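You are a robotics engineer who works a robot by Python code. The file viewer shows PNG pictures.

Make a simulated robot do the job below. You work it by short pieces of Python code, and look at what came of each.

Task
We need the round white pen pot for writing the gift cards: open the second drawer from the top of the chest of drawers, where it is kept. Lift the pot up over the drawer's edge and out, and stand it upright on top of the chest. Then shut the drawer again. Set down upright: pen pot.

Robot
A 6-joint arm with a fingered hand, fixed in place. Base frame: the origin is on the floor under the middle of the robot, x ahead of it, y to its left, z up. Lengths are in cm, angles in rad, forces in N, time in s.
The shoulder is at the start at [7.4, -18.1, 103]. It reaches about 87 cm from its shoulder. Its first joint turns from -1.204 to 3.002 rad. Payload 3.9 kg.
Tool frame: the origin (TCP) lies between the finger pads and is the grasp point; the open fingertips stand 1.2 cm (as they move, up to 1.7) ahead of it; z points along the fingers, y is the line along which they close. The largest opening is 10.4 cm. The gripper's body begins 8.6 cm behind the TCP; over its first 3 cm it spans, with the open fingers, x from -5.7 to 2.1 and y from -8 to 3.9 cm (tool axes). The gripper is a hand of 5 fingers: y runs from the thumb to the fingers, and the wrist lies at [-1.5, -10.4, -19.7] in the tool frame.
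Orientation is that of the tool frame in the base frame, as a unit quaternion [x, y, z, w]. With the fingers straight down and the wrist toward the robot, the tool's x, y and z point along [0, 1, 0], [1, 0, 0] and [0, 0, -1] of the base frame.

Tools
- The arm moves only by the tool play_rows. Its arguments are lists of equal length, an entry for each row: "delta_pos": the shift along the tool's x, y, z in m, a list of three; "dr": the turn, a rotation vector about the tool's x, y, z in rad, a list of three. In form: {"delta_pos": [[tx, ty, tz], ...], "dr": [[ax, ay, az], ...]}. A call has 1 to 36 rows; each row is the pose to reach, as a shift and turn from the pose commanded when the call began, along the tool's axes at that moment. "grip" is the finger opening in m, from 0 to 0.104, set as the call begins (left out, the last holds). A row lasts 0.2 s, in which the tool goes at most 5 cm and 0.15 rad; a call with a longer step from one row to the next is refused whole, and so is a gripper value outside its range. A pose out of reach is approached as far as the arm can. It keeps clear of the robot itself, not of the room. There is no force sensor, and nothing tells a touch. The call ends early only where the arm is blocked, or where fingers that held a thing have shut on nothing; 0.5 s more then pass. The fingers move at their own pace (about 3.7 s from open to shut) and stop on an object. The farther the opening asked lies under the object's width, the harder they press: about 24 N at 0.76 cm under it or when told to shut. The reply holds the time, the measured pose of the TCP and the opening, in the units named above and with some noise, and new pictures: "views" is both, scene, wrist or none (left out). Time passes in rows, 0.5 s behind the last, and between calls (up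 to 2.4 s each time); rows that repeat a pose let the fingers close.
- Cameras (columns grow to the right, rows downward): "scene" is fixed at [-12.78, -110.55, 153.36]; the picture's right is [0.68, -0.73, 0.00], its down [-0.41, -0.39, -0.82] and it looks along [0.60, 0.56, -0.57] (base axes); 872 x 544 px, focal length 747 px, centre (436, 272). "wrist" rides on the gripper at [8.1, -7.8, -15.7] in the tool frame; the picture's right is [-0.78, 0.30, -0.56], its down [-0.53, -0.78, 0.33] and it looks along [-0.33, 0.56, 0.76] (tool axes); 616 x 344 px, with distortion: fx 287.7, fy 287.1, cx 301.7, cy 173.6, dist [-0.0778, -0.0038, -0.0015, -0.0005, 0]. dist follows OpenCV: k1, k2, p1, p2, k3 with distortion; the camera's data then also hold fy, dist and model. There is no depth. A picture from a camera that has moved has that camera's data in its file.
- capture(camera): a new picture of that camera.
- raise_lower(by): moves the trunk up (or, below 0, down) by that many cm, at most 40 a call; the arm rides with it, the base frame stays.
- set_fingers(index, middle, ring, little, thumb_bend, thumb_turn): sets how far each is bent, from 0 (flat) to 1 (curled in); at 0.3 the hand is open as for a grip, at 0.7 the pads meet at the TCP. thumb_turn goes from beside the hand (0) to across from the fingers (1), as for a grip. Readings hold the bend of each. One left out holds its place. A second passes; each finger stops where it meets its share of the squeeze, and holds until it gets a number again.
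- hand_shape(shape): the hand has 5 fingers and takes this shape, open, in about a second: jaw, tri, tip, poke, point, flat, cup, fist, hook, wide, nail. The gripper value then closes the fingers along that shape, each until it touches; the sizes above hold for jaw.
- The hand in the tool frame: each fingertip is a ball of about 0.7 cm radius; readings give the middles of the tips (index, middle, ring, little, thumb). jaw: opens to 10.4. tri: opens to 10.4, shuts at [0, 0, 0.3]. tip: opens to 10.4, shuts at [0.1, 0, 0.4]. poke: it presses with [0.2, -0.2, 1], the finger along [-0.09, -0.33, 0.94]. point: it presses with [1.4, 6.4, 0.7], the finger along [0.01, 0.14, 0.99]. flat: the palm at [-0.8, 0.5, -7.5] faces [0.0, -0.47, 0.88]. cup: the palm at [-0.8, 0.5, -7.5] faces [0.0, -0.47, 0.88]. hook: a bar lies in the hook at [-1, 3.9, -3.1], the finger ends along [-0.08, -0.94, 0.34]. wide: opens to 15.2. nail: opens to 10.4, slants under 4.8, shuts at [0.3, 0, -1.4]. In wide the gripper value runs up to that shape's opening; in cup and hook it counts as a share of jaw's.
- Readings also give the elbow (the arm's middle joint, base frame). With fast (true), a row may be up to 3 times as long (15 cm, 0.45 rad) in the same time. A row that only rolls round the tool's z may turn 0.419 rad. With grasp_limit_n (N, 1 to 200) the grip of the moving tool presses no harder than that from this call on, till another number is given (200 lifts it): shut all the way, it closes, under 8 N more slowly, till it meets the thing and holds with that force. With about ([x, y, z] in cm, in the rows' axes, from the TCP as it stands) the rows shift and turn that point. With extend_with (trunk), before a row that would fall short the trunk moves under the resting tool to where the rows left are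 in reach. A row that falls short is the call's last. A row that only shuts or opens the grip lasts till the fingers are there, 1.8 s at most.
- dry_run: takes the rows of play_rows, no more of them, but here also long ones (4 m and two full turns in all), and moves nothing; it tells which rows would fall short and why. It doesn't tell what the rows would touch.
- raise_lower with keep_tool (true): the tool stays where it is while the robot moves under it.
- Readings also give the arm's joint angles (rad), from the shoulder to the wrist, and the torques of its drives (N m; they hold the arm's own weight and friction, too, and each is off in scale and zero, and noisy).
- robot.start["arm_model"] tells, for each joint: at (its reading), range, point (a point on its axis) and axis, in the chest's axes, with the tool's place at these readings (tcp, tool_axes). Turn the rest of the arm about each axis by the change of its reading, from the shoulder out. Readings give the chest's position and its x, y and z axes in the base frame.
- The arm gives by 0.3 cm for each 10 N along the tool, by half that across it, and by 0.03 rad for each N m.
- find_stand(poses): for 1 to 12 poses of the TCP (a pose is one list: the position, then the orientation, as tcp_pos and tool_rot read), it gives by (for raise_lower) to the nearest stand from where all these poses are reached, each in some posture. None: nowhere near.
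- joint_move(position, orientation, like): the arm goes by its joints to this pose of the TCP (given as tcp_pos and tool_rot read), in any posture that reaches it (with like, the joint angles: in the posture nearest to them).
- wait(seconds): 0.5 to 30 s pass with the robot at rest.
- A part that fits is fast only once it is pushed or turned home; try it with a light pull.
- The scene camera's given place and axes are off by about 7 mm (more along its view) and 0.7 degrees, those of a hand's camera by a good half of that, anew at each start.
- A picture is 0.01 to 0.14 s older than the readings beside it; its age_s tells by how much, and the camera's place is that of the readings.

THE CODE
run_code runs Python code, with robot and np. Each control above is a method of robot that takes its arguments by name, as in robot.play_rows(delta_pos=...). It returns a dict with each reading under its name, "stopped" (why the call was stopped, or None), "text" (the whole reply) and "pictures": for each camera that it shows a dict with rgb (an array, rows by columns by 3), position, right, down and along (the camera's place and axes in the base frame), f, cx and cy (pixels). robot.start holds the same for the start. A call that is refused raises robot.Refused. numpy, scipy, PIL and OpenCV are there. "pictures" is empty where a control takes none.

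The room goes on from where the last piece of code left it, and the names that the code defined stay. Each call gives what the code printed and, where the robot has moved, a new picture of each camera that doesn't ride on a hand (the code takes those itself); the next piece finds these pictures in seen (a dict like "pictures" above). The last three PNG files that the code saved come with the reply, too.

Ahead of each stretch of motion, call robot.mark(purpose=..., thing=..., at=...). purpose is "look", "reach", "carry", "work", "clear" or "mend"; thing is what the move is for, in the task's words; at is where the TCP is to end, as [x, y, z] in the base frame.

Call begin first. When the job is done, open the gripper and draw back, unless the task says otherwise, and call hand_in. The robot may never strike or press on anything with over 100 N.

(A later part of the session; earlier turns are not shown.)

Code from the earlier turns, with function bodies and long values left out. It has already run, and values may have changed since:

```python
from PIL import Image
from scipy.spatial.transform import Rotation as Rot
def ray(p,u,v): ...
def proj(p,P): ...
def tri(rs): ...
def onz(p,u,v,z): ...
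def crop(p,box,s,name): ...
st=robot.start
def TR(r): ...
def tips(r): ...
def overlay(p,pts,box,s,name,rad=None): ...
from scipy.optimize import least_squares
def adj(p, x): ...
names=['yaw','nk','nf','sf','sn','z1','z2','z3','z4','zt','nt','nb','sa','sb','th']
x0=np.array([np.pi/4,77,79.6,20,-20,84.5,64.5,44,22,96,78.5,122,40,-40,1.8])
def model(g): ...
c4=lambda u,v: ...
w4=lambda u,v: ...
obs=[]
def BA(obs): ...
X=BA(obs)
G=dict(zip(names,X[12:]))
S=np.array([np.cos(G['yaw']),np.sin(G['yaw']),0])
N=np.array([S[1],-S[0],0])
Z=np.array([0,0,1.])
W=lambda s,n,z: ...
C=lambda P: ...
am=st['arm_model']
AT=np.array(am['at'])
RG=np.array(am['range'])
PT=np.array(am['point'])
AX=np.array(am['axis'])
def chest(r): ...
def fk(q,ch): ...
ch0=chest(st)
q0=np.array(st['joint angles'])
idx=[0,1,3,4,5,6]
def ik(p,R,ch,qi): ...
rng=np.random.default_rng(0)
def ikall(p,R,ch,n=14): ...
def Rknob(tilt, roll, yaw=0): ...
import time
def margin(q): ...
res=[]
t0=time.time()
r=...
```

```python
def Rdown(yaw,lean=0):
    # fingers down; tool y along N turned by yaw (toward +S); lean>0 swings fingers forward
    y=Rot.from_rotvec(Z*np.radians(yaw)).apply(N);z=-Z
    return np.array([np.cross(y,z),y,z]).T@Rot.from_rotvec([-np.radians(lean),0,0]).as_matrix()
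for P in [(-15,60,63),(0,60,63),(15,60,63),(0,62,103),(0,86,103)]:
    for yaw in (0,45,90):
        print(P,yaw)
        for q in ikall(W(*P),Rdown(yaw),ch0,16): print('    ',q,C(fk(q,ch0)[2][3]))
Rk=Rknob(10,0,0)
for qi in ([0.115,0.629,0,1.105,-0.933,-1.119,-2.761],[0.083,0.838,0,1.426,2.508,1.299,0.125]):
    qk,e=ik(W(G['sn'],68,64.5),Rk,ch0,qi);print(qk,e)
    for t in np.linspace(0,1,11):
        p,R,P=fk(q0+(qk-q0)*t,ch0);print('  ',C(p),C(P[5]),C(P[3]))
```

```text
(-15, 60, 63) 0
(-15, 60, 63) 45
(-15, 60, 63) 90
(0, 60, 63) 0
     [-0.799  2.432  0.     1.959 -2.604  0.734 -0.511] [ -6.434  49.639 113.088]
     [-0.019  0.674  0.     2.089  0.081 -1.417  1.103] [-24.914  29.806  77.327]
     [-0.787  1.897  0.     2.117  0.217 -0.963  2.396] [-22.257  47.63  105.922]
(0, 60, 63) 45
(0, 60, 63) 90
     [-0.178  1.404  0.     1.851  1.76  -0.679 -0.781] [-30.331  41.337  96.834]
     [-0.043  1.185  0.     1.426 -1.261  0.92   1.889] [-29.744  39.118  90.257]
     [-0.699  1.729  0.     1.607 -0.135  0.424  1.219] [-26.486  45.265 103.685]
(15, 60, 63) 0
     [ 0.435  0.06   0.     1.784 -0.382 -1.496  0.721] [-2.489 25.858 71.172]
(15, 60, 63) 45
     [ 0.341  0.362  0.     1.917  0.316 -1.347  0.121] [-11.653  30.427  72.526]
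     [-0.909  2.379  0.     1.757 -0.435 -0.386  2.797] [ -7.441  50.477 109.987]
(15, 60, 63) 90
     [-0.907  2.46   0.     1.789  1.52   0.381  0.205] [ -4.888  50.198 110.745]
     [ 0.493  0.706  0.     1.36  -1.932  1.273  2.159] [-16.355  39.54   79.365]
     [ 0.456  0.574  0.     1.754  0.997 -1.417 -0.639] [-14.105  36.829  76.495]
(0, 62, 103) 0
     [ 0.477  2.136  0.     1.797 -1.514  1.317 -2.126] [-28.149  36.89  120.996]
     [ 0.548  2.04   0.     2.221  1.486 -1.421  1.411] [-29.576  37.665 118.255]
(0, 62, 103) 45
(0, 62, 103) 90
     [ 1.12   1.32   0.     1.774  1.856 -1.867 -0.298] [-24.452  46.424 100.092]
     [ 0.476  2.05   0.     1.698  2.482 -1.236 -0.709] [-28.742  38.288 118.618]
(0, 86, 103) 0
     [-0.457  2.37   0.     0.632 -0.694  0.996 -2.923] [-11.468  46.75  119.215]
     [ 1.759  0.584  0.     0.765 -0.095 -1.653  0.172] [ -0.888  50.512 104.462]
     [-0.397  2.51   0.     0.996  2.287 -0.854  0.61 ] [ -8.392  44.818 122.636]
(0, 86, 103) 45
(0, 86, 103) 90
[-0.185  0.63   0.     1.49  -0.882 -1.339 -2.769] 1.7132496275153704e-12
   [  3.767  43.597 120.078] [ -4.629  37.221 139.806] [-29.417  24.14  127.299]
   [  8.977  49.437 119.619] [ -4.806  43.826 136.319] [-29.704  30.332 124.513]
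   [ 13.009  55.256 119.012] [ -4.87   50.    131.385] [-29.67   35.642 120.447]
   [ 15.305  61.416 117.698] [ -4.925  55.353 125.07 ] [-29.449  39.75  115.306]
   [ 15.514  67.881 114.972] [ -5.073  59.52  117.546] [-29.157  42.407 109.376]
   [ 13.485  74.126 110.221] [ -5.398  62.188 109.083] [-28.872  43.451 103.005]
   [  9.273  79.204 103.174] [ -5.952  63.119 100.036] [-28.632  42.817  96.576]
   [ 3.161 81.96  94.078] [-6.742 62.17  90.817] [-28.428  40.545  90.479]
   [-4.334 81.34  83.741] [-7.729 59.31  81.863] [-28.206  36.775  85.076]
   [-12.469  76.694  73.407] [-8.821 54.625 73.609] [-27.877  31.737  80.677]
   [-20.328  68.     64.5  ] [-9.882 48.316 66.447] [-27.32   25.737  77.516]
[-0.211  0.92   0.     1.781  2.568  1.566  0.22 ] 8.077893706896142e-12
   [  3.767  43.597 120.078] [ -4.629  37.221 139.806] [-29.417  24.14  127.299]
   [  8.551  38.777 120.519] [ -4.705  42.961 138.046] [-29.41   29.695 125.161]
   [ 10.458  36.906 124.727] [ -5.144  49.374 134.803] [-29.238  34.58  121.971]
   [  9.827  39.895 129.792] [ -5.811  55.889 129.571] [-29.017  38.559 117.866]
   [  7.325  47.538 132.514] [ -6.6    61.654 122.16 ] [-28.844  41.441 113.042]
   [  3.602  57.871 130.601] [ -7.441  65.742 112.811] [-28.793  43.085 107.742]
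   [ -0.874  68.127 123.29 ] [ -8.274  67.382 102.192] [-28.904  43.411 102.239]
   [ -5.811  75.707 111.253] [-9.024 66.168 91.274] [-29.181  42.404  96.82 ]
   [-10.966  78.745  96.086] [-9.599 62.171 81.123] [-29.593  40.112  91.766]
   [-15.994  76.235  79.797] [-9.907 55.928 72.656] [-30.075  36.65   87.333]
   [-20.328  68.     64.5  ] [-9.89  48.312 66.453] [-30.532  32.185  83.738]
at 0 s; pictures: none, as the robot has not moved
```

```python
AXn=[a/np.linalg.norm(a) if np.linalg.norm(a)>0 else a for a in AX]
def fkv(Q,ch):
    Q=np.atleast_2d(Q);K=len(Q);R=np.tile(ch[1],(K,1,1));t=np.tile(ch[0],(K,1));pts=[];axs=[]
    for i in range(7):
        pts.append(R@PT[i]+t);axs.append(R@AXn[i])
        if i==2: continue
        Ri=Rot.from_rotvec(np.outer(Q[:,i]-AT[i],AXn[i])).as_matrix()
        t=t+np.einsum('kij,kj->ki',R,PT[i]-Ri@PT[i]);R=R@Ri
    return R@np.array(am['tcp'])+t,R@np.array(am['tool_axes']).T,np.stack(pts,1),np.stack(axs,1)
def jac(Q,ch):
    p,R,P,A=fkv(Q,ch)
    return np.concatenate([np.cross(A,p[:,None]-P)/33,A],2)[:,idx]
def smin(Q,ch): return np.linalg.svd(jac(Q,ch),compute_uv=False)[:,-1]
def optpath(qa,qb,ch,K=14,wq=0.25,pen=None,sm=0.08,Qi=None):
    Q0=np.linspace(qa,qb,K+1) if Qi is None else Qi.copy()
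    def mk(x):
        Q=Q0.copy();Q[1:-1,idx]=x.reshape(-1,6);return Q
    def f(x):
        Q=mk(x);p,R,P,A=fkv(Q,ch)
        dr=Rot.from_matrix(R[1:]@R[:-1].transpose(0,2,1)).as_rotvec()
        r=[np.diff(p,axis=0).ravel()/4,dr.ravel()/0.15,np.diff(Q,axis=0).ravel()/wq,np.diff(Q,2,axis=0).ravel()/0.1,np.diff(p,2,axis=0).ravel()/2,np.maximum(0,sm-smin(Q,ch))*100]
        if pen: r.append(pen(p,R,P).ravel())
        return np.concatenate(r)
    lo=np.tile(RG[idx,0]+0.04,len(Q0)-2);hi=np.tile(RG[idx,1]-0.04,len(Q0)-2)
    s=least_squares(f,np.clip(Q0[1:-1][:,idx].ravel(),lo+1e-4,hi-1e-4),bounds=(lo,hi),max_nfev=60)
    return mk(s.x)
from scipy.interpolate import CubicSpline
def dense(Q,ch,n=400):
    Qd=CubicSpline(np.linspace(0,1,len(Q)),Q)(np.linspace(0,1,n));p,R,_,_=fkv(Qd,ch);return p,R,Qd
def fixends(p,R,a,b):
    t=np.linspace(0,1,len(p))[:,None]
    ra=Rot.from_matrix(a[1]@R[0].T).as_rotvec();rb=Rot.from_matrix(b[1]@R[-1].T).as_rotvec()
    return p+(1-t)*(a[0]-p[0])+t*(b[0]-p[-1]),Rot.from_rotvec((1-t)*ra+t*rb).as_matrix()@R
def timed(p,R,Q=None,v=4.2,w=0.13,wq=0.22,ramp=(3,3)):
    d=np.maximum(np.linalg.norm(np.diff(p,axis=0),axis=1)/v,Rot.from_matrix(R[1:]@R[:-1].transpose(0,2,1)).magnitude()/w)
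    if Q is not None: d=np.maximum(d,np.abs(np.diff(Q,axis=0)).max(1)/wq)
    s=np.r_[0,np.cumsum(d+1e-9)];n=1
    while True:
        k=np.arange(n);sp=np.minimum(1,np.minimum((k+1)/(ramp[0]+1),(n-k)/(ramp[1]+1)))
        if sp.sum()>=s[-1]:break
        n+=1
    u=np.minimum(np.cumsum(sp)/sp.sum()*s[-1],s[-1])
    from scipy.spatial.transform import Slerp
    return list(zip(np.array([np.interp(u,s,p[:,i]) for i in range(3)]).T,Slerp(s,Rot.from_matrix(R))(u).as_matrix()))
def rows(poses,cur):
    return dict(delta_pos=[(cur[1].T@(p-cur[0])/100).tolist() for p,R in poses],dr=[Rot.from_matrix(cur[1].T@R).as_rotvec().tolist() for p,R in poses])
def show(Q,ch):
    p,R,P,A=fkv(Q,ch);sv=smin(Q,ch);dt=np.linalg.det(jac(Q,ch))
    for k in range(len(Q)): print(Q[k][idx].round(2),'tcp',C(p[k]).round(0),'wr',C(P[k,5]).round(0),'el',C(P[k,3]).round(0),round(sv[k]*np.sign(dt[k]),3))
cmd=TR(st)
Rk=Rot.from_rotvec(N*np.radians(-15)).as_matrix()@Rknob(12,0,0)
ppre=W(G['sn'],69,63.6)
qk,e=ik(ppre,Rk,ch0,[0.083,0.838,0,1.426,2.3,1.299,0.0]);print(qk,e)
Q=optpath(q0,qk,ch0,pen=lambda p,R,P:np.maximum(0,C(p)[:,1]-67)[1:-2])
show(Q,ch0)
qs=[qk]
for n_ in np.arange(78,38,-4): qs.append(ik(W(G['sn'],n_,63.4),Rk,ch0,qs[-1])[0])
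show(np.array(qs),ch0)
p,R,Qd=dense(Q,ch0);p,R=fixends(p,R,cmd,(ppre,Rk));path1=timed(p,R,Qd);print(len(path1))
r=robot.dry_run(**rows(path1+[(W(G['sn'],n_,63.4),Rk) for n_ in (78,60,50,47,44,41)],cmd));print(r)
```

```text
[-0.13   0.794  0.     1.676  2.332  1.536 -0.033] 1.1004973925751056e-11
[ 0.79  2.5   1.79 -0.67  1.29 -3.  ] tcp [  4.  44. 120.] wr [ -5.  37. 140.] el [-29.  24. 127.] -0.387
[ 0.65  2.43  1.7  -0.53  1.45 -2.9 ] tcp [  4.  43. 119.] wr [ -4.  43. 140.] el [-28.  28. 127.] -0.382
[ 0.51  2.35  1.62 -0.4   1.59 -2.78] tcp [  5.  42. 118.] wr [ -3.  49. 138.] el [-27.  32. 126.] -0.365
[ 0.37  2.26  1.58 -0.25  1.72 -2.66] tcp [  5.  42. 117.] wr [ -3.  55. 133.] el [-25.  36. 124.] -0.341
[ 0.23  2.16  1.57 -0.11  1.82 -2.52] tcp [  5.  42. 117.] wr [ -2.  60. 128.] el [-25.  40. 121.] -0.31
[ 0.11  2.05  1.59  0.04  1.89 -2.37] tcp [  5.  43. 116.] wr [ -3.  64. 120.] el [-25.  42. 118.] -0.271
[ 0.    1.92  1.64  0.19  1.94 -2.19] tcp [  4.  45. 115.] wr [ -3.  66. 112.] el [-26.  44. 113.] -0.222
[-0.08  1.76  1.71  0.34  1.97 -1.98] tcp [  2.  47. 114.] wr [ -5.  66. 104.] el [-27.  44. 108.] -0.157
[-0.14  1.55  1.79  0.48  1.97 -1.73] tcp [ -1.  51. 111.] wr [-7. 64. 95.] el [-29.  43. 101.] -0.067
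[-0.14  1.23  1.86  0.66  1.95 -1.44] tcp [ -6.  54. 106.] wr [-9. 60. 85.] el [-31.  39.  92.] 0.074
[-0.15  0.99  1.9   0.89  1.93 -1.14] tcp [-10.  58. 100.] wr [-9. 56. 77.] el [-30.  35.  85.] 0.193
[-0.14  0.83  1.9   1.19  1.9  -0.85] tcp [-14.  62.  92.] wr [-8. 53. 72.] el [-29.  31.  81.] 0.269
[-0.14  0.76  1.87  1.54  1.84 -0.56] tcp [-17.  65.  83.] wr [-7. 51. 68.] el [-28.  30.  80.] 0.297
[-0.14  0.75  1.79  1.92  1.72 -0.29] tcp [-19.  67.  73.] wr [-8. 49. 65.] el [-28.  30.  80.] 0.304
[-0.13  0.79  1.68  2.33  1.54 -0.03] tcp [-20.  69.  64.] wr [-10.  49.  63.] el [-28.  31.  80.] 0.315
[-0.13  0.79  1.68  2.33  1.54 -0.03] tcp [-20.  69.  64.] wr [-10.  49.  63.] el [-28.  31.  80.] 0.315
[ 0.16  0.76  1.33  2.29  1.3  -0.07] tcp [-20.  78.  63.] wr [-10.  58.  63.] el [-23.  35.  79.] 0.284
[ 0.02  0.78  1.5   2.32  1.41 -0.05] tcp [-20.  74.  63.] wr [-10.  54.  63.] el [-26.  33.  79.] 0.308
[-0.1   0.79  1.64  2.33  1.51 -0.04] tcp [-20.  70.  63.] wr [-10.  50.  63.] el [-28.  31.  80.] 0.316
[-0.2   0.78  1.76  2.31  1.59 -0.02] tcp [-20.  66.  63.] wr [-10.  46.  63.] el [-29.  29.  81.] 0.314
[-0.3   0.75  1.87  2.27  1.66 -0.01] tcp [-20.  62.  63.] wr [-10.  42.  63.] el [-31.  27.  81.] 0.307
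[-0.39  0.7   1.96  2.2   1.71 -0.01] tcp [-20.  58.  63.] wr [-10.  38.  63.] el [-31.  24.  81.] 0.301
[-0.47  0.63  2.04  2.11  1.73 -0.02] tcp [-20.  54.  63.] wr [-10.  34.  63.] el [-32.  21.  81.] 0.299
[-0.54  0.52  2.11  2.    1.72 -0.03] tcp [-20.  50.  63.] wr [-10.  30.  63.] el [-32.  17.  81.] 0.302
[-0.61  0.39  2.16  1.87  1.68 -0.03] tcp [-20.  46.  63.] wr [-10.  26.  63.] el [-31.  12.  81.] 0.311
[-0.68  0.25  2.19  1.74  1.6  -0.01] tcp [-20.  42.  63.] wr [-10.  22.  63.] el [-30.   7.  81.] 0.323
46
Traceback (most recent call last):
  File "code8", line 60, in <module>
    r=robot.dry_run(**rows(path1+[(W(G['sn'],n_,63.4),Rk) for n_ in (78,60,50,47,44,41)],cmd));print(r)
Refused: delta_pos must be a list of 1 to 36 entries
at 0 s; pictures: none, as the robot has not moved
```

```python
def sd(q,ch): return round(float(smin(q,ch)[0]*np.sign(np.linalg.det(jac(q,ch))[0])),2)
for r in res:
    if r[4]<=47 and r[5]>0.1: print(r[:4],round(r[5],2),r[6][0][idx].round(2),sd(r[6][0],ch0),sd(r[6][10],ch0))
for P in [(-15,60,63),(0,60,63),(15,60,63),(0,62,103),(0,86,103)]:
    for yaw in (-45,0,45,90):
        print(P,yaw)
        for q in ikall(W(*P),Rdown(yaw),ch0,30): print('    ',q[idx].round(2),C(fk(q,ch0)[2][3]).round(0),sd(q,ch0))
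```

```text
(20, 25, -90, 0) 0.14 [ 0.69  0.19  0.62 -2.16 -0.91  2.45] -0.19 -0.37
(20, 25, -90, 20) 0.13 [ 0.56  0.36  0.82 -2.48 -0.62  2.87] -0.21 -0.36
(20, 25, -60, 20) 0.12 [ 0.62  0.23  0.73 -2.08 -0.79  2.89] -0.2 -0.37
(20, 40, -90, 20) 0.19 [ 0.48  0.41  1.4   2.3   0.39 -1.9 ] 0.18 0.14
(20, 40, -90, 20) 0.25 [ 0.51  0.36  1.01 -1.92 -0.32  2.31] -0.13 -0.22
(-20, 10, -90, -20) 0.47 [ 0.18  0.61  1.08  1.46  1.23 -0.78] 0.18 0.37
(-20, 10, -90, -20) 0.17 [ 0.25  0.63  0.58 -1.85 -1.26  2.83] -0.17 -0.4
(-20, 10, -60, -20) 0.31 [ 0.31  0.57  1.04  1.68  1.37 -0.5 ] 0.19 0.4
(-20, 10, -60, 0) 0.49 [ 0.11  0.66  1.14  1.58  1.17 -0.23] 0.19 0.36
(-20, 10, -60, 20) 0.44 [0.06 0.7  0.98 1.22 1.03 0.26] 0.14 0.33
(-20, 10, -60, 20) 0.19 [ 0.15  0.77  0.5  -2.14 -1.14 -2.42] -0.14 -0.36
(-20, 10, -30, 0) 0.4 [ 0.1   0.72  1.3   2.03  1.24 -0.1 ] 0.26 0.35
(-20, 10, -30, 20) 0.4 [-0.01  0.76  0.85 -1.63 -0.93 -2.43] -0.2 -0.39
(-20, 10, -30, 20) 0.39 [-0.07  0.81  1.32  1.88  0.99  0.2 ] 0.22 0.32
(-20, 10, 0, -20) 0.16 [ 0.41  0.51  0.86 -0.94 -1.37 -2.81] -0.24 -0.46
(-20, 10, 0, 0) 0.27 [0.08 0.84 1.43 2.51 1.3  0.13] 0.31 0.27
(-20, 10, 0, 0) 0.24 [ 0.11  0.63  1.1  -0.93 -1.12 -2.76] -0.27 -0.42
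(-20, 10, 0, 20) 0.35 [-0.12  0.79  1.14 -1.08 -0.81 -2.48] -0.23 -0.38
(-20, 10, 0, 20) 0.31 [-0.15  0.99  1.48  2.47  1.    0.34] 0.29 0.27
(-20, 10, 30, -20) 0.28 [ 0.34  0.58  1.12 -0.55 -1.39 -2.59] -0.29 -0.39
(-20, 10, 30, 0) 0.4 [ 0.04  0.72  1.34 -0.47 -1.13 -2.6 ] -0.3 -0.36
(-20, 10, 30, 20) 0.22 [-0.24  0.91  1.38 -0.52 -0.76 -2.41] -0.27 -0.3
(-20, 10, 60, -20) 0.32 [ 0.2   0.72  1.37 -0.15 -1.32 -2.24] -0.29 -0.26
(-20, 25, -90, -20) 0.48 [ 0.04  0.71  0.98 -1.46 -1.05  2.52] -0.25 -0.42
(-20, 25, -90, 0) 0.3 [-0.17  0.88  1.39  1.73  0.95 -0.67] 0.21 0.29
(-20, 25, -90, 20) 0.21 [-0.13  0.85  1.1   1.06  0.86  0.01] 0.13 0.27
(-20, 25, -60, -20) 0.28 [ 0.14  0.73  1.37  2.12  1.35 -0.8 ] 0.28 0.32
(-20, 25, -60, -20) 0.29 [ 0.19  0.6   0.95 -1.26 -1.21  2.72] -0.26 -0.44
(-20, 25, -60, 20) 0.24 [-0.21  0.93  1.36  1.75  0.88 -0.13] 0.19 0.28
(-20, 25, -30, 0) 0.28 [-0.01  0.9   1.49  2.46  1.26 -0.37] 0.3 0.26
(-20, 25, -30, 20) 0.24 [-0.23  1.04  1.5   2.35  0.97 -0.09] 0.27 0.25
(-20, 25, -30, 20) 0.14 [-0.18  0.86  1.12 -1.23 -0.79 -2.84] -0.22 -0.38
(-20, 25, 30, -20) 0.12 [ 0.37  0.65  1.22 -0.26 -1.53 -2.84] -0.28 -0.26
(-20, 40, -90, -20) 0.37 [-0.08  0.8   1.24 -1.03 -0.94  2.22] -0.27 -0.38
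(-20, 40, -90, 0) 0.17 [-0.29  1.    1.16 -1.37 -0.72  2.77] -0.21 -0.32
(-20, 40, -60, -20) 0.47 [ 0.1   0.68  1.2  -0.87 -1.18  2.38] -0.3 -0.41
(-20, 40, -60, 0) 0.25 [-0.16  0.86  1.26 -0.96 -0.89  2.65] -0.26 -0.36
(-20, 40, -60, 0) 0.21 [-0.2   1.1   1.57  2.56  1.09 -0.73] 0.28 0.21
(-20, 40, -30, -20) 0.26 [ 0.27  0.62  1.17 -0.67 -1.39  2.59] -0.3 -0.38
(-20, 40, -30, 0) 0.13 [-0.02  0.78  1.35 -0.61 -1.11  2.67] -0.3 -0.33
(-15, 60, 63) -45
(-15, 60, 63) 0
(-15, 60, 63) 45
(-15, 60, 63) 90
(0, 60, 63) -45
     [ 0.3   0.33  1.85 -0.33 -1.89  1.44] [-12.  29.  72.] -0.33
(0, 60, 63) 0
     [-0.8   2.43  1.96 -2.6   0.73 -0.51] [ -6.  50. 113.] -0.2
     [-0.01  1.2   1.96 -2.63  1.24 -1.85] [-30.  40.  91.] 0.2
     [-0.79  1.9   2.12  0.22 -0.96  2.4 ] [-22.  48. 106.] 0.2
     [-0.02  0.67  2.09  0.08 -1.42  1.1 ] [-25.  30.  77.] -0.2
(0, 60, 63) 45
(0, 60, 63) 90
     [-0.04  1.18  1.43 -1.26  0.92  1.89] [-30.  39.  90.] 0.15
     [-0.18  1.4   1.85  1.76 -0.68 -0.78] [-30.  41.  97.] -0.08
     [-0.7   1.73  1.61 -0.13  0.42  1.22] [-26.  45. 104.] -0.09
(15, 60, 63) -45
     [ 0.63 -0.04  1.46 -0.71 -1.79  1.4 ] [ 4. 28. 74.] -0.45
     [ 0.62  0.25  1.7   2.69  1.98 -1.86] [-3. 34. 74.] 0.38
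(15, 60, 63) 0
     [ 0.43  0.06  1.78 -0.38 -1.5   0.72] [-2. 26. 71.] -0.41
(15, 60, 63) 45
     [ 0.34  0.36  1.92  0.32 -1.35  0.12] [-12.  30.  73.] -0.34
     [-0.91  2.38  1.76 -0.44 -0.39  2.8 ] [ -7.  50. 110.] 0.14
(15, 60, 63) 90
     [ 0.46  0.57  1.75  1.   -1.42 -0.64] [-14.  37.  76.] -0.33
     [ 0.49  0.71  1.36 -1.93  1.27  2.16] [-16.  40.  79.] 0.35
     [-0.91  2.46  1.79  1.52  0.38  0.21] [ -5.  50. 111.] -0.12
(0, 62, 103) -45
     [ 0.15  2.49  1.66 -1.3   1.47 -1.43] [-18.  36. 129.] -0.38
(0, 62, 103) 0
     [ 0.55  2.04  2.22  1.49 -1.42  1.41] [-30.  38. 118.] 0.15
     [ 0.48  2.14  1.8  -1.51  1.32 -2.13] [-28.  37. 121.] -0.23
(0, 62, 103) 45
(0, 62, 103) 90
     [ 0.48  2.05  1.7   2.48 -1.24 -0.71] [-29.  38. 119.] 0.11
     [ 1.12  1.32  1.77  1.86 -1.87 -0.3 ] [-24.  46. 100.] -0.12
     [ 0.42  1.85  1.4  -0.8   1.4   2.2 ] [-29.  41. 113.] -0.17
(0, 86, 103) -45
     [ 1.99  0.61  0.45  2.53  1.71 -2.43] [ -3.  50. 111.] 0.05
(0, 86, 103) 0
     [ 1.76  0.58  0.76 -0.09 -1.65  0.17] [ -1.  51. 104.] -0.17
     [-0.4   2.51  1.    2.29 -0.85  0.61] [ -8.  45. 123.] 0.13
     [-0.46  2.37  0.63 -0.69  1.   -2.92] [-11.  47. 119.] -0.16
(0, 86, 103) 45
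(0, 86, 103) 90
at 0 s; pictures: none, as the robot has not moved
```

```python
for roll in (0,15):
    Rk=Rot.from_rotvec(N*np.radians(roll)).as_matrix()@Rknob(10,0,0)
    ppre=W(G['sn'],69,63.6)
    qk,e=ik(ppre,Rk,ch0,[0.115,0.629,0,1.105,-0.933,-1.119,-2.761]);print(qk,e)
    best=None
    for b in ([0,0,0,0,0,0,0],[0,0,0,0.3,-1,0,0.8],[0,-0.3,0,0.3,0.6,0,0],[-0.5,0,0,0,-0.5,0,0.5]):
        Qi=np.linspace(q0,qk,15)+np.sin(np.linspace(0,np.pi,15))[:,None]*np.array(b)
        Q=optpath(q0,qk,ch0,pen=lambda p,R,P:np.maximum(0,C(p)[:,1]-67)[1:-2],Qi=Qi)
        p,R,Qd=dense(Q,ch0);p,R=fixends(p,R,cmd,(ppre,Rk));path1=timed(p,R,Qd)
        dt=np.sign(np.linalg.det(jac(Qd,ch0)))*smin(Qd,ch0)
        print(roll,b,len(path1),dt.max())
        if best is None or dt.max()<best[0]: best=(dt.max(),Q)
    show(best[1],ch0)
```

```text
[-0.143  0.616  0.     1.423 -0.902 -1.301 -2.758] 4.599073179219396e-13
0 [0, 0, 0, 0, 0, 0, 0] 31 0.06409994030668437
0 [0, 0, 0, 0.3, -1, 0, 0.8] 29 0.0014837597065142398
0 [0, -0.3, 0, 0.3, 0.6, 0, 0] 30 0.10886945068435219
0 [-0.5, 0, 0, 0, -0.5, 0, 0.5] 31 0.0026822925182848644
[ 0.79  2.5   1.79 -0.67  1.29 -3.  ] tcp [  4.  44. 120.] wr [ -5.  37. 140.] el [-29.  24. 127.] -0.387
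[ 0.71  2.37  1.83 -0.77  1.1  -2.91] tcp [  8.  48. 117.] wr [ -3.  41. 136.] el [-29.  29. 126.] -0.328
[ 0.62  2.25  1.85 -0.88  0.9  -2.83] tcp [ 11.  52. 114.] wr [ -2.  45. 131.] el [-29.  33. 124.] -0.273
[ 0.52  2.13  1.86 -1.    0.72 -2.76] tcp [ 14.  55. 111.] wr [ -1.  49. 126.] el [-29.  36. 121.] -0.222
[ 0.42  2.    1.86 -1.14  0.54 -2.69] tcp [ 16.  59. 107.] wr [ -1.  52. 120.] el [-28.  40. 117.] -0.173
[ 0.32  1.88  1.84 -1.28  0.36 -2.63] tcp [ 18.  62. 104.] wr [ -0.  54. 114.] el [-28.  42. 113.] -0.123
[ 0.21  1.72  1.82 -1.43  0.16 -2.58] tcp [19. 64. 99.] wr [ -1.  56. 106.] el [-28.  43. 108.] -0.058
[ 0.1   1.44  1.78 -1.56 -0.16 -2.56] tcp [18. 66. 95.] wr [-2. 57. 95.] el [-29.  43.  98.] -0.059
[-0.02  1.3   1.76 -1.6  -0.39 -2.54] tcp [16. 67. 91.] wr [-3. 55. 88.] el [-30.  41.  94.] -0.123
[-0.12  1.16  1.73 -1.59 -0.57 -2.54] tcp [12. 67. 86.] wr [-5. 53. 82.] el [-30.  38.  90.] -0.181
[-0.2   1.01  1.71 -1.55 -0.74 -2.57] tcp [ 7. 67. 82.] wr [-6. 50. 77.] el [-31.  34.  86.] -0.237
[-0.25  0.85  1.68 -1.46 -0.9  -2.61] tcp [ 1. 67. 78.] wr [-7. 47. 72.] el [-31.  30.  82.] -0.284
[-0.26  0.72  1.63 -1.32 -1.04 -2.65] tcp [-6. 68. 73.] wr [-8. 46. 69.] el [-30.  27.  80.] -0.317
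[-0.22  0.64  1.54 -1.13 -1.18 -2.71] tcp [-13.  68.  68.] wr [-9. 46. 67.] el [-28.  26.  78.] -0.334
[-0.14  0.62  1.42 -0.9  -1.3  -2.76] tcp [-20.  69.  64.] wr [-10.  49.  66.] el [-26.  26.  77.] -0.334
[-0.212  0.683  0.     1.547 -0.7   -1.266 -2.612] 5.2729276648889474e-11
15 [0, 0, 0, 0, 0, 0, 0] 32 0.0633095777583012
15 [0, 0, 0, 0.3, -1, 0, 0.8] 31 0.0630241541800876
15 [0, -0.3, 0, 0.3, 0.6, 0, 0] 34 -0.01608103552868635
15 [-0.5, 0, 0, 0, -0.5, 0, 0.5] 32 0.06283873690810214
[ 0.79  2.5   1.79 -0.67  1.29 -3.  ] tcp [  4.  44. 120.] wr [ -5.  37. 140.] el [-29.  24. 127.] -0.387
[ 0.54  2.37  1.72 -0.61  1.22 -2.95] tcp [  8.  48. 115.] wr [ -2.  47. 135.] el [-27.  31. 127.] -0.344
[ 0.32  2.25  1.65 -0.52  1.12 -2.92] tcp [ 12.  52. 110.] wr [  0.  55. 129.] el [-25.  37. 124.] -0.3
[ 0.11  2.14  1.6  -0.4   0.99 -2.9 ] tcp [ 15.  56. 105.] wr [  0.  61. 121.] el [-24.  41. 120.] -0.254
[-0.06  2.01  1.58 -0.25  0.84 -2.9 ] tcp [16. 60. 99.] wr [ -1.  65. 112.] el [-24.  44. 116.] -0.203
[-0.2   1.88  1.62 -0.1   0.66 -2.92] tcp [16. 63. 93.] wr [ -3.  66. 103.] el [-25.  45. 111.] -0.144
[-0.29  1.7   1.7   0.04  0.43 -2.94] tcp [15. 65. 87.] wr [-6. 64. 95.] el [-27.  44. 105.] -0.075
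[-0.3   1.44  1.81  0.11  0.12 -2.96] tcp [13. 66. 81.] wr [-8. 60. 88.] el [-31.  41.  98.] -0.02
[-0.25  1.11  1.92  0.09 -0.26 -2.96] tcp [10. 67. 75.] wr [-8. 55. 82.] el [-32.  36.  89.] -0.053
[-0.24  0.93  1.96 -0.04 -0.55 -2.93] tcp [ 6. 67. 71.] wr [-7. 51. 80.] el [-31.  32.  84.] -0.129
[-0.25  0.82  1.96 -0.19 -0.77 -2.88] tcp [ 2. 67. 68.] wr [-7. 49. 78.] el [-30.  29.  82.] -0.186
[-0.26  0.75  1.92 -0.34 -0.93 -2.82] tcp [-3. 67. 66.] wr [-7. 47. 76.] el [-30.  27.  81.] -0.234
[-0.27  0.71  1.84 -0.48 -1.07 -2.75] tcp [-9. 67. 65.] wr [-8. 47. 74.] el [-30.  26.  80.] -0.282
[-0.25  0.69  1.71 -0.6  -1.17 -2.68] tcp [-14.  68.  64.] wr [-9. 48. 71.] el [-29.  26.  79.] -0.317
[-0.21  0.68  1.55 -0.7  -1.27 -2.61] tcp [-20.  69.  64.] wr [-11.  49.  68.] el [-28.  27.  79.] -0.325
at 0 s; pictures: none, as the robot has not moved
```

```python
Rk=Rknob(10,0,0);ppre=W(G['sn'],69,63.8)
qk,e=ik(ppre,Rk,ch0,[0.115,0.629,0,1.105,-0.933,-1.119,-2.761])
Qi=np.linspace(q0,qk,15)+np.sin(np.linspace(0,np.pi,15))[:,None]*np.array([0,0,0,0.3,-1,0,0.8])
Q=optpath(q0,qk,ch0,pen=lambda p,R,P:np.maximum(0,C(p)[:,1]-67)[1:-2],Qi=Qi)
p,R,Qd=dense(Q,ch0);p,R=fixends(p,R,cmd,(ppre,Rk));path1=timed(p,R,Qd)
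print(len(path1))
r=robot.dry_run(**rows(path1,cmd));print(r)
r=robot.dry_run(**rows(path1+[(W(G['sn'],n_,63.4),Rk) for n_ in (78,60,50,47,44,41)],cmd));print(r)
```

```text
29
{'stopped': None, 'text': 'every row is in reach\nfingertips at the last pose, as now bent (base frame): [[30.7, -67.4, 64.4], [30.5, -67.3, 62.8], [30.0, -66.8, 61.2], [28.6, -65.2, 60.0], [38.8, -58.9, 63.9]]', 'every row is in reach': '', 'fingertips at the last pose, as now bent (base frame)': [[30.7, -67.4, 64.4], [30.5, -67.3, 62.8], [30.0, -66.8, 61.2], [28.6, -65.2, 60.0], [38.8, -58.9, 63.9]], 'pictures': {}}
{'stopped': None, 'text': 'every row is in reach\nfingertips at the last pose, as now bent (base frame): [[10.8, -47.6, 64.1], [10.6, -47.5, 62.4], [10.1, -47.1, 60.8], [8.8, -45.4, 59.6], [18.9, -39.2, 63.5]]', 'every row is in reach': '', 'fingertips at the last pose, as now bent (base frame)': [[10.8, -47.6, 64.1], [10.6, -47.5, 62.4], [10.1, -47.1, 60.8], [8.8, -45.4, 59.6], [18.9, -39.2, 63.5]], 'pictures': {}}
at 0 s; pictures: scene
```

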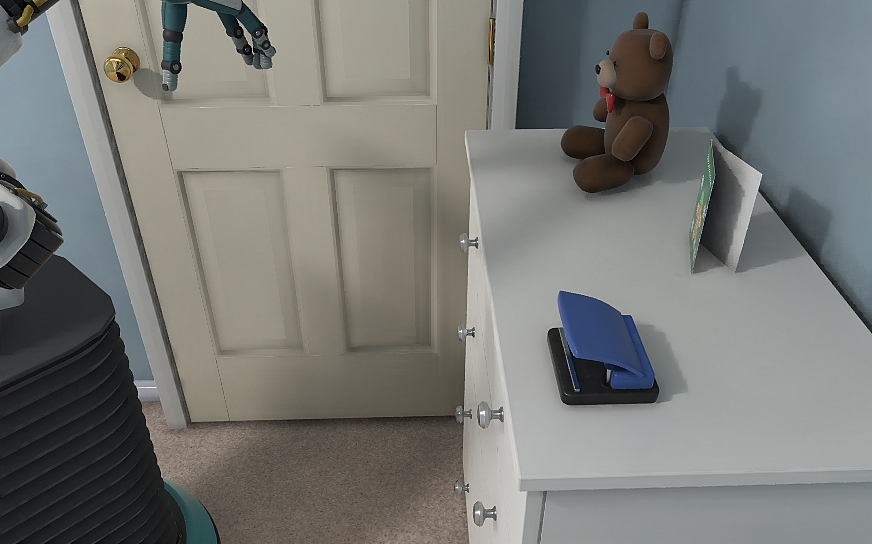

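```python
HB=np.array([[x,y,z] for x in (-5.8,2.4) for y in (-6.8,6.5) for z in (-12.9,1.5)]+[[8.1,-7.8,-15.7],[11,-7.8,-15.7]])
mx=[C(HB@R.T+p)[:,1].max() for p,R in path1];print(np.round(mx,1))
assert max(mx)<75.2
log=[]
def brief(r):
    p,R=TR(r)
    print('t',r['time'],'stopped',r['stopped'],'tcp(snz)',C(p),'err',C(p-cmd[0]),Rot.from_matrix(cmd[1].T@R).as_rotvec(),'open',r['opening'])
    print(' q',r['joint angles'],'tau',r['joint torques']);print(' tips',r['fingertips'],'bend',r['bend']);print(' chest',r['chest position'],r['chest axes'][0],r['trunk travel left (down, up)'])
def play(poses,**kw):
    global cmd,last
    r=robot.play_rows(**rows(poses,cmd),**kw)
    cmd=(np.array(poses[-1][0]),np.array(poses[-1][1]));last=r;log.append(r);brief(r)
    if r['stopped']: print(r['text'])
    return r
def save(p,name,s=2):
    im=Image.fromarray(p['rgb']); im.resize((im.width*s,im.height*s),Image.LANCZOS).save(name)
robot.mark(purpose='reach',thing='knob of the second drawer from the top',at=W(G['sn'],77.6,63.2).tolist())
r=play(path1,grip=0.056,views='both');print(r['text'])
r1=r;wrist1=r['pictures']['wrist'];scene1=r['pictures']['scene'];save(wrist1,'w.png')
```

```text
[53.4 54.7 56.8 59.4 62.1 64.6 67.2 69.6 71.9 73.5 74.4 75.  75.4 75.8
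 75.9 75.8 75.6 75.2 74.8 74.3 73.8 73.2 72.6 72.1 71.7 71.5 71.3 71.
 70.9]
Traceback (most recent call last):
  File "code12", line 3, in <module>
    assert max(mx)<75.2
           ^^^^^^^^^^^^
AssertionError
at 0 s; pictures: none, as the robot has not moved
```

```python
log=[]
def brief(r):
    p,R=TR(r)
    print('t',r['time'],'stopped',r['stopped'],'tcp(snz)',C(p),'err',C(p-cmd[0]),Rot.from_matrix(cmd[1].T@R).as_rotvec(),'open',r['opening'])
    print(' q',r['joint angles'],'tau',r['joint torques']);print(' tips',r['fingertips'],'bend',r['bend']);print(' chest',r['chest position'],r['chest axes'][0],r['trunk travel left (down, up)'])
def play(poses,**kw):
    global cmd,last
    r=robot.play_rows(**rows(poses,cmd),**kw)
    cmd=(np.array(poses[-1][0]),np.array(poses[-1][1]));last=r;log.append(r);brief(r)
    if r['stopped']: print(r['text'])
    return r
def save(p,name,s=2):
    im=Image.fromarray(p['rgb']); im.resize((im.width*s,im.height*s),Image.LANCZOS).save(name)
pen=lambda p,R,P:2*np.maximum(0,C(np.einsum('kij,mj->kmi',R,HB)+p[:,None])[...,1]-72)
Q=optpath(q0,qk,ch0,pen=pen,Qi=Q)
p,R,Qd=dense(Q,ch0);p,R=fixends(p,R,cmd,(ppre,Rk));path1=timed(p,R,Qd)
mx=[C(HB@R.T+p)[:,1].max() for p,R in path1];print(len(path1),np.round(mx,1),(np.sign(np.linalg.det(jac(Qd,ch0)))*smin(Qd,ch0)).max())
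d=robot.dry_run(**rows(path1+[(W(G['sn'],n_,63.4),Rk) for n_ in (78,60,44)],cmd));print(d['text'])
assert max(mx)<73 and 'every row is in reach' in d['text']
robot.mark(purpose='reach',thing='knob of the second drawer from the top',at=W(G['sn'],77.6,63.2).tolist())
r=play(path1,grip=0.056,views='both');print(r['text'])
r1=r;wrist1=r['pictures']['wrist'];scene1=r['pictures']['scene'];save(wrist1,'w.png')
```

```text
30 [53.4 54.7 56.6 59.1 61.4 63.6 65.6 67.5 69.1 70.6 71.7 72.2 72.2 71.9
 72.  72.1 72.2 72.2 72.2 72.1 72.1 72.1 72.  72.1 72.  71.9 71.6 71.3
 71.  70.9] 0.06092326508071813
every row is in reach
fingertips at the last pose, as now bent (base frame): [[13.0, -49.7, 64.1], [12.7, -49.7, 62.4], [12.3, -49.2, 60.8], [10.9, -47.5, 59.6], [21.1, -41.3, 63.5]]
t 7.4 stopped None tcp(snz) [-20.41  68.85  64.03] err [-0.081 -0.15   0.23 ] [ 0.002 -0.005 -0.001] open 5.51
 q [-0.164, 0.628, 0.0, 1.471, -0.885, -1.328, -2.78] tau [1.74, 10.16, 0.56, 4.94, -0.91, -0.52, -0.12]
 tips [[0.58, 3.49, 0.45], [-1.06, 3.44, 0.44], [-2.66, 3.58, 0.01], [-4.18, 3.4, -1.01], [-0.08, -3.45, 0.3]] bend [0.48, 0.49, 0.48, 0.49, 0.49, 1.0]
 chest [3.64, -0.26, 103.94] [0.9697, 0.0009, -0.2441] [-15.0, 30.7]
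time: 7.4
tcp_pos: [34.41, -63.03, 64.03]
tool_rot: [0.71, -0.292, 0.593, 0.244]
opening: 5.51
shape: jaw
bend: [0.48, 0.49, 0.48, 0.49, 0.49, 1.0]
fingertips: [[0.58, 3.49, 0.45], [-1.06, 3.44, 0.44], [-2.66, 3.58, 0.01], [-4.18, 3.4, -1.01], [-0.08, -3.45, 0.3]]
joint angles: [-0.164, 0.628, 0.0, 1.471, -0.885, -1.328, -2.78]
joint torques: [1.74, 10.16, 0.56, 4.94, -0.91, -0.52, -0.12]
elbow: [-0.56, -37.59, 77.52]
joints allow a turn about the tool's z of: [1.047, -0.698]
trunk travel left (down, up): [-15.0, 30.7]
chest position: [3.64, -0.26, 103.94]
chest axes: [[0.9697, 0.0009, -0.2441], [0.0, 1.0, 0.0036], [0.2441, -0.0035, 0.9697]]
at 7 s; pictures: scene, w.png
```

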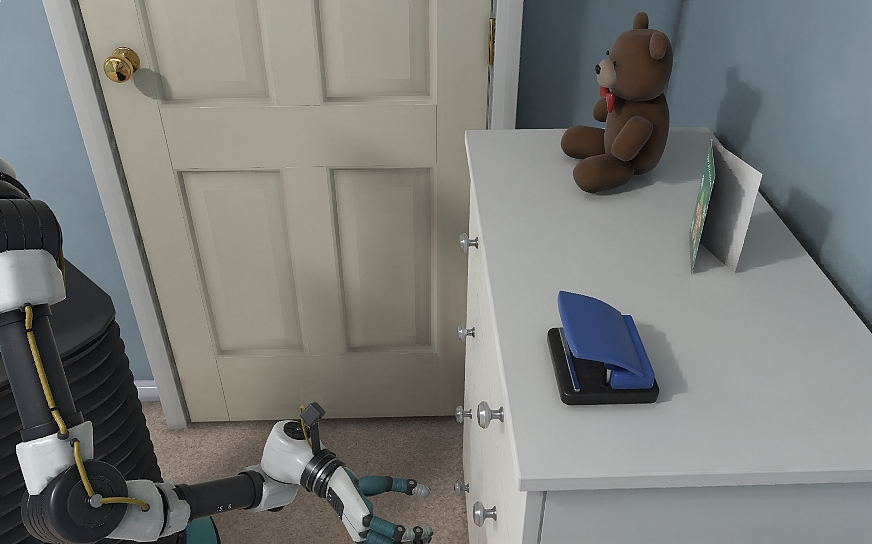

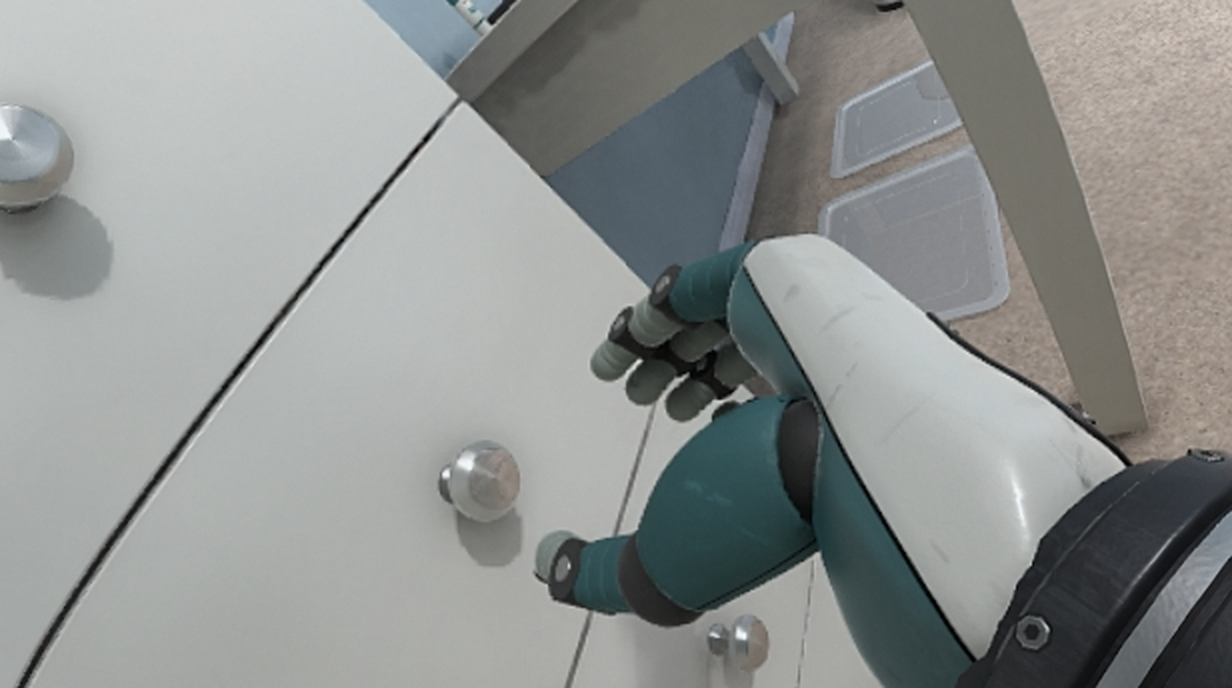

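```python
m=model(X[12:])
sc=lambda p:adj(p,X[:6]); wr=lambda p:adj(p,X[6:12])
overlay(sc(scene1),tips(r1),(380,460,520,544),8,'a.png',0.7)
overlay(wr(wrist1),[m[k] for k in ('n1','n2','n3')],(0,30,400,344),4,'b.png',1.7)
```

```text
at 7 s; pictures: a.png, b.png
```

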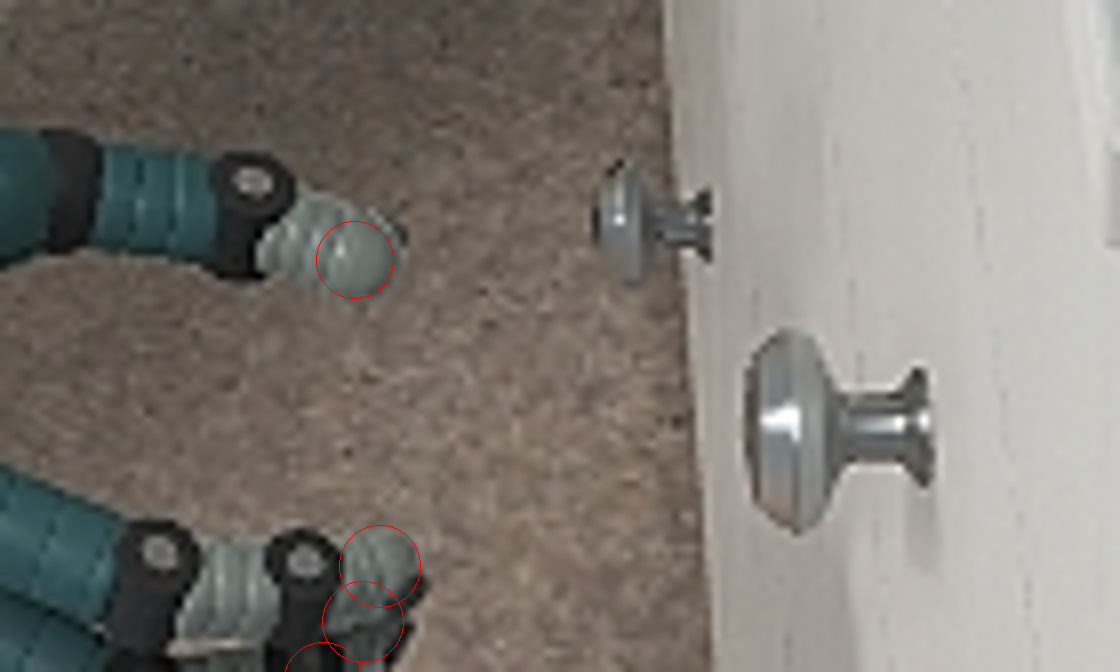

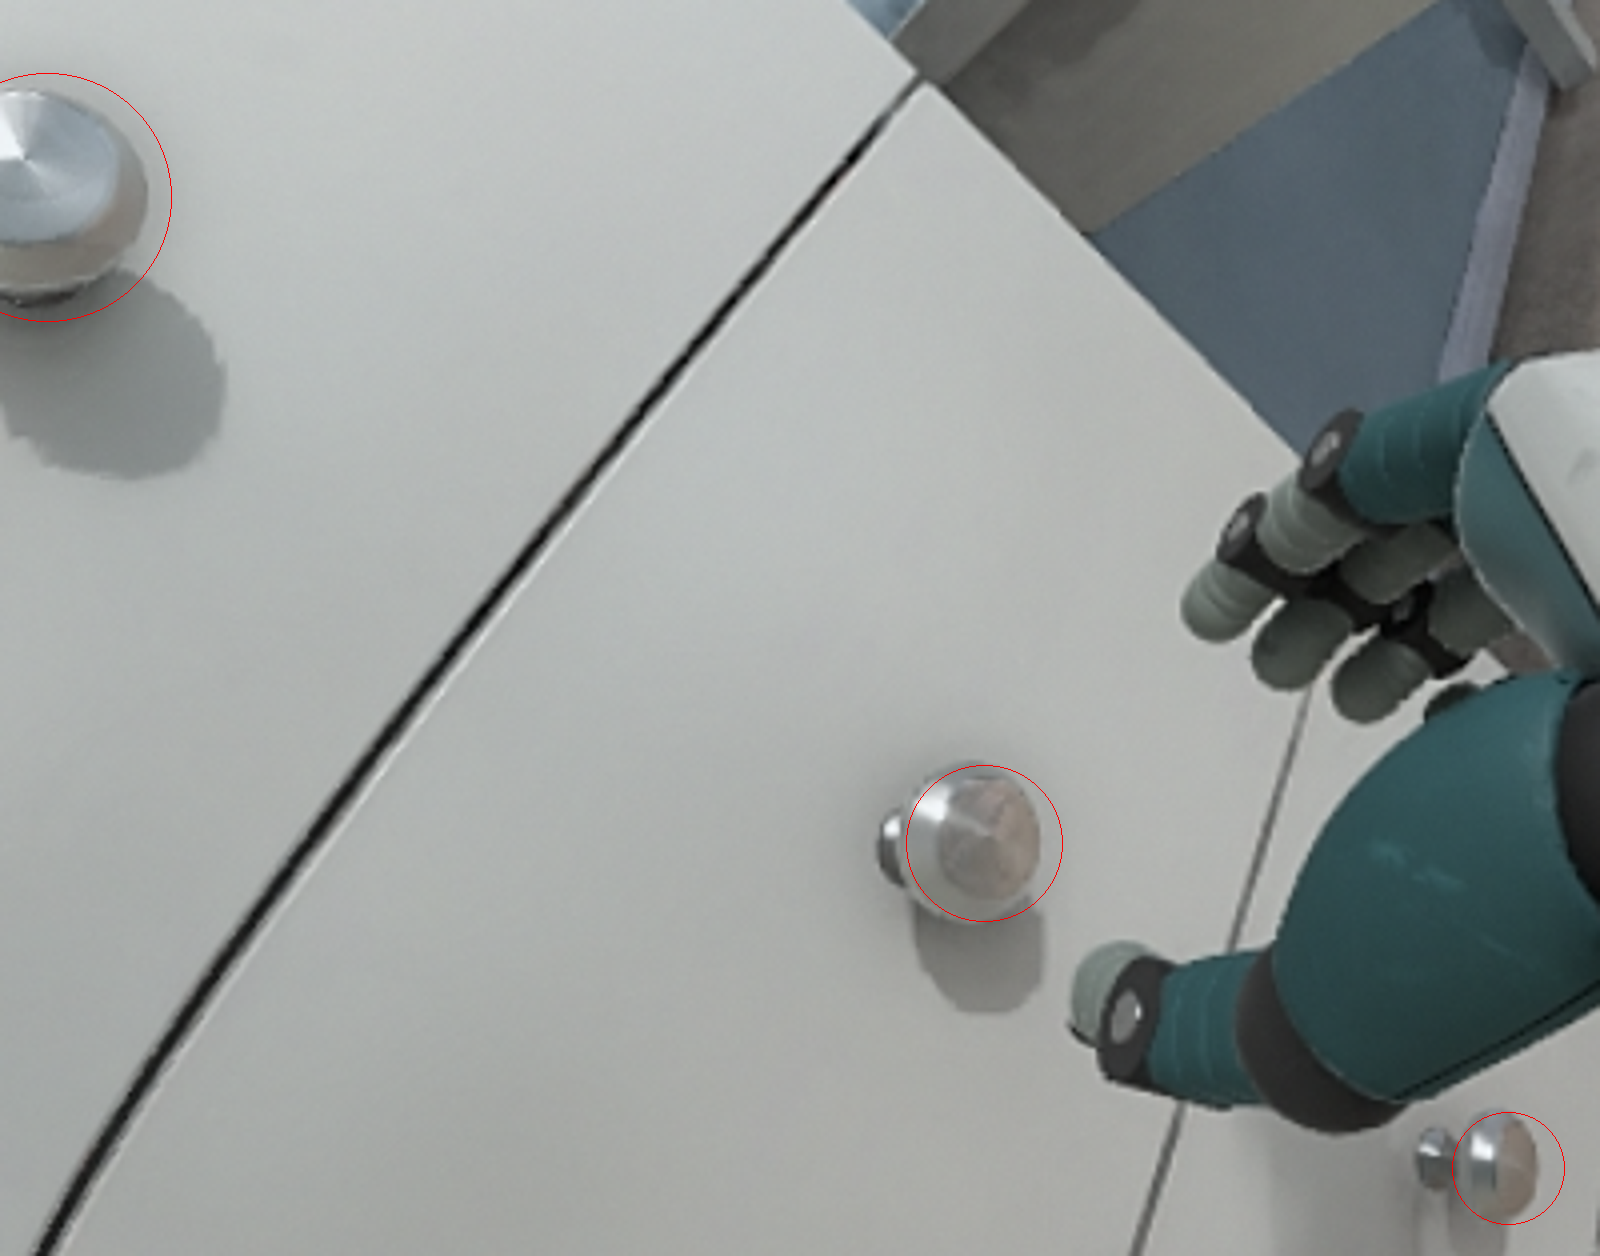

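```python
obs+= [('w',wrist1,'n2',(968/4,30+843/4),0.5),('w',wrist1,'n3',(1497/4,30+1166/4),0.8),('w',wrist1,'n1',(30/4,30+192/4),1.5),('w',wrist1,'n3b',(1432/4,30+1158/4),1.0)]
T=tips(r1)
obs+= [('s',scene1,T[0],(380+378/8,460+566/8),0.8),('s',scene1,T[4],(380+358/8,460+255/8),0.8),('s',scene1,'n2',(380+792/8,460+430/8),0.4),('s',scene1,'n2b',(380+930/8,460+428/8),0.5)]
X=BA(obs);G=dict(zip(names,X[12:]));m=model(X[12:])
print({k:C(v) for k,v in m.items()})
def onn(p,u,v,n):
    o,d=ray(p,u,v);return o+d*(n-o@N)/(d@N)
print('gap12',C(onn(wr(wrist1),922/4,30+78/4,G['nf'])),C(onn(wr(wrist1),500/4,30+600/4,G['nf'])),C(onn(wr(wrist1),45/4,30+1250/4,G['nf'])),'gap23',C(onn(wr(wrist1),1270/4,30+830/4,G['nf'])))
```

```text
cost 14.207150301062589 cams [-0.175  0.5    0.553 -0.011 -0.003 -0.001  0.034 -0.053  0.117  0.
  0.    -0.004]
{'yaw': (0.79, 0.0), 'nk': (76.811, 0.07), 'nf': (79.301, 0.08), 'sf': (19.614, 0.25), 'sn': (-20.54, 0.21), 'z1': (83.187, 0.07), 'z2': (63.359, 0.08), 'z3': (41.835, 0.14), 'z4': (18.848, 0.23), 'zt': (94.833, 0.15), 'nt': (78.188, 0.09), 'nb': (123.222, 0.21), 'sa': (39.261, 0.33), 'sb': (-40.265, 0.27), 'th': (1.763, 0.13)}
[ 0.004  0.022 -0.212  0.033  0.292 -0.171 -0.136  0.37   1.306  0.188
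  0.943  0.417  0.504 -0.454 -0.035 -0.06   0.315 -0.282 -0.088 -0.166
 -0.25   0.177 -0.362 -0.024 -0.121  0.599  0.616 -0.213 -0.816  0.241
  0.004  0.245 -1.363  0.263 -0.7    1.791 -0.21  -0.268  0.514 -0.609
  0.732  0.074 -0.054 -0.422  0.067 -0.59   0.611 -0.064  0.492  0.469
 -0.178 -0.507 -0.132  0.152 -0.79   0.534  0.024 -0.308 -1.24   0.217
 -0.727 -0.013 -0.611  0.409  0.891 -0.65   0.161  0.387 -0.342  0.251
  0.056  0.171 -0.461  0.608 -1.023  1.265 -0.46  -0.625  0.065 -1.028]
{'f1': array([19.782, 76.768, 83.187]), 'f1b': array([19.787, 79.258, 83.187]), 'n1': array([-20.372,  76.856,  83.187]), 'n1b': array([-20.367,  79.346,  83.187]), 'f2': array([19.782, 76.768, 63.359]), 'f2b': array([19.787, 79.258, 63.359]), 'n2': array([-20.372,  76.856,  63.359]), 'n2b': array([-20.367,  79.346,  63.359]), 'f3': array([19.782, 76.768, 41.835]), 'f3b': array([19.787, 79.258, 41.835]), 'n3': array([-20.372,  76.856,  41.835]), 'n3b': array([-20.367,  79.346,  41.835]), 'f4': array([19.782, 76.768, 18.848]), 'f4b': array([19.787, 79.258, 18.848]), 'n4': array([-20.372,  76.856,  18.848]), 'n4b': array([-20.367,  79.346,  18.848]), 'A': array([39.431, 78.103, 94.833]), 'Al': array([39.431, 78.103, 93.071]), 'B': array([-40.095,  78.276,  94.833]), 'Bl': array([-40.095,  78.276,  93.071]), 'C': array([ 39.529, 123.136,  94.833])}
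gap12 [-38.927  79.301  73.71 ] [-20.123  79.301  73.634] [-7.379 79.301 73.73 ] gap23 [-26.526  79.301  52.918]
at 7 s; pictures: none, as the robot has not moved
```

```python
from scipy.spatial.transform import Slerp
def line(a,b,n=100):
    t=np.linspace(0,1,n)
    return a[0]+t[:,None]*(b[0]-a[0]),Slerp([0,1],Rot.from_matrix([a[1],b[1]]))(t).as_matrix()
pk=W(-20.37,77.75,63.35)
robot.mark(purpose='reach',thing='knob of the second drawer from the top',at=pk.tolist())
r=play(timed(*line(cmd,(pk,Rk)),v=2.6,ramp=(1,3)),views='both')
print(C(tips(r)))
assert np.linalg.norm(TR(r)[0]-pk)<0.6
r=play([cmd],grip=0.0,views='both')
save(r['pictures']['wrist'],'w.png');crop(r['pictures']['scene'],(380,440,540,544),6,'a.png')
```

```text
t 9.1 stopped None tcp(snz) [-20.304  77.689  63.53 ] err [ 0.066 -0.061  0.18 ] [ 0.002 -0.005 -0.001] open 5.51
 q [0.115, 0.639, 0.0, 1.126, -0.916, -1.126, -2.786] tau [4.15, 13.29, 0.33, 5.11, -0.78, -0.45, -0.11]
 tips [[0.58, 3.49, 0.45], [-1.06, 3.44, 0.44], [-2.66, 3.58, 0.01], [-4.18, 3.4, -1.01], [-0.08, -3.45, 0.3]] bend [0.48, 0.49, 0.48, 0.49, 0.49, 1.0]
 chest [3.54, -0.43, 103.9] [0.9696, 0.0009, -0.2446] [-15.0, 30.7]
[[-23.793  78.243  64.021]
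 [-23.744  77.941  62.409]
 [-23.886  77.234  60.911]
 [-23.709  75.959  59.597]
 [-16.854  77.962  63.397]]
t 11.3 stopped None tcp(snz) [-20.1    77.951  63.55 ] err [0.27  0.201 0.2  ] [ 0.002 -0.002  0.   ] open 2.06
 q [0.124, 0.637, 0.0, 1.117, -0.92, -1.122, -2.786] tau [2.99, 12.79, 0.31, 4.05, -0.52, -1.25, -0.07]
 tips [[0.72, 1.34, 0.31], [-0.99, 1.47, 0.31], [-2.68, 1.0, -0.01], [-4.26, 4.0, -1.13], [0.12, -1.61, 0.26]] bend [0.67, 0.65, 0.68, 0.46, 0.61, 1.0]
 chest [3.69, -0.46, 103.91] [0.9694, 0.0013, -0.2453] [-15.0, 30.7]
at 11 s; pictures: scene, w.png, a.png
```

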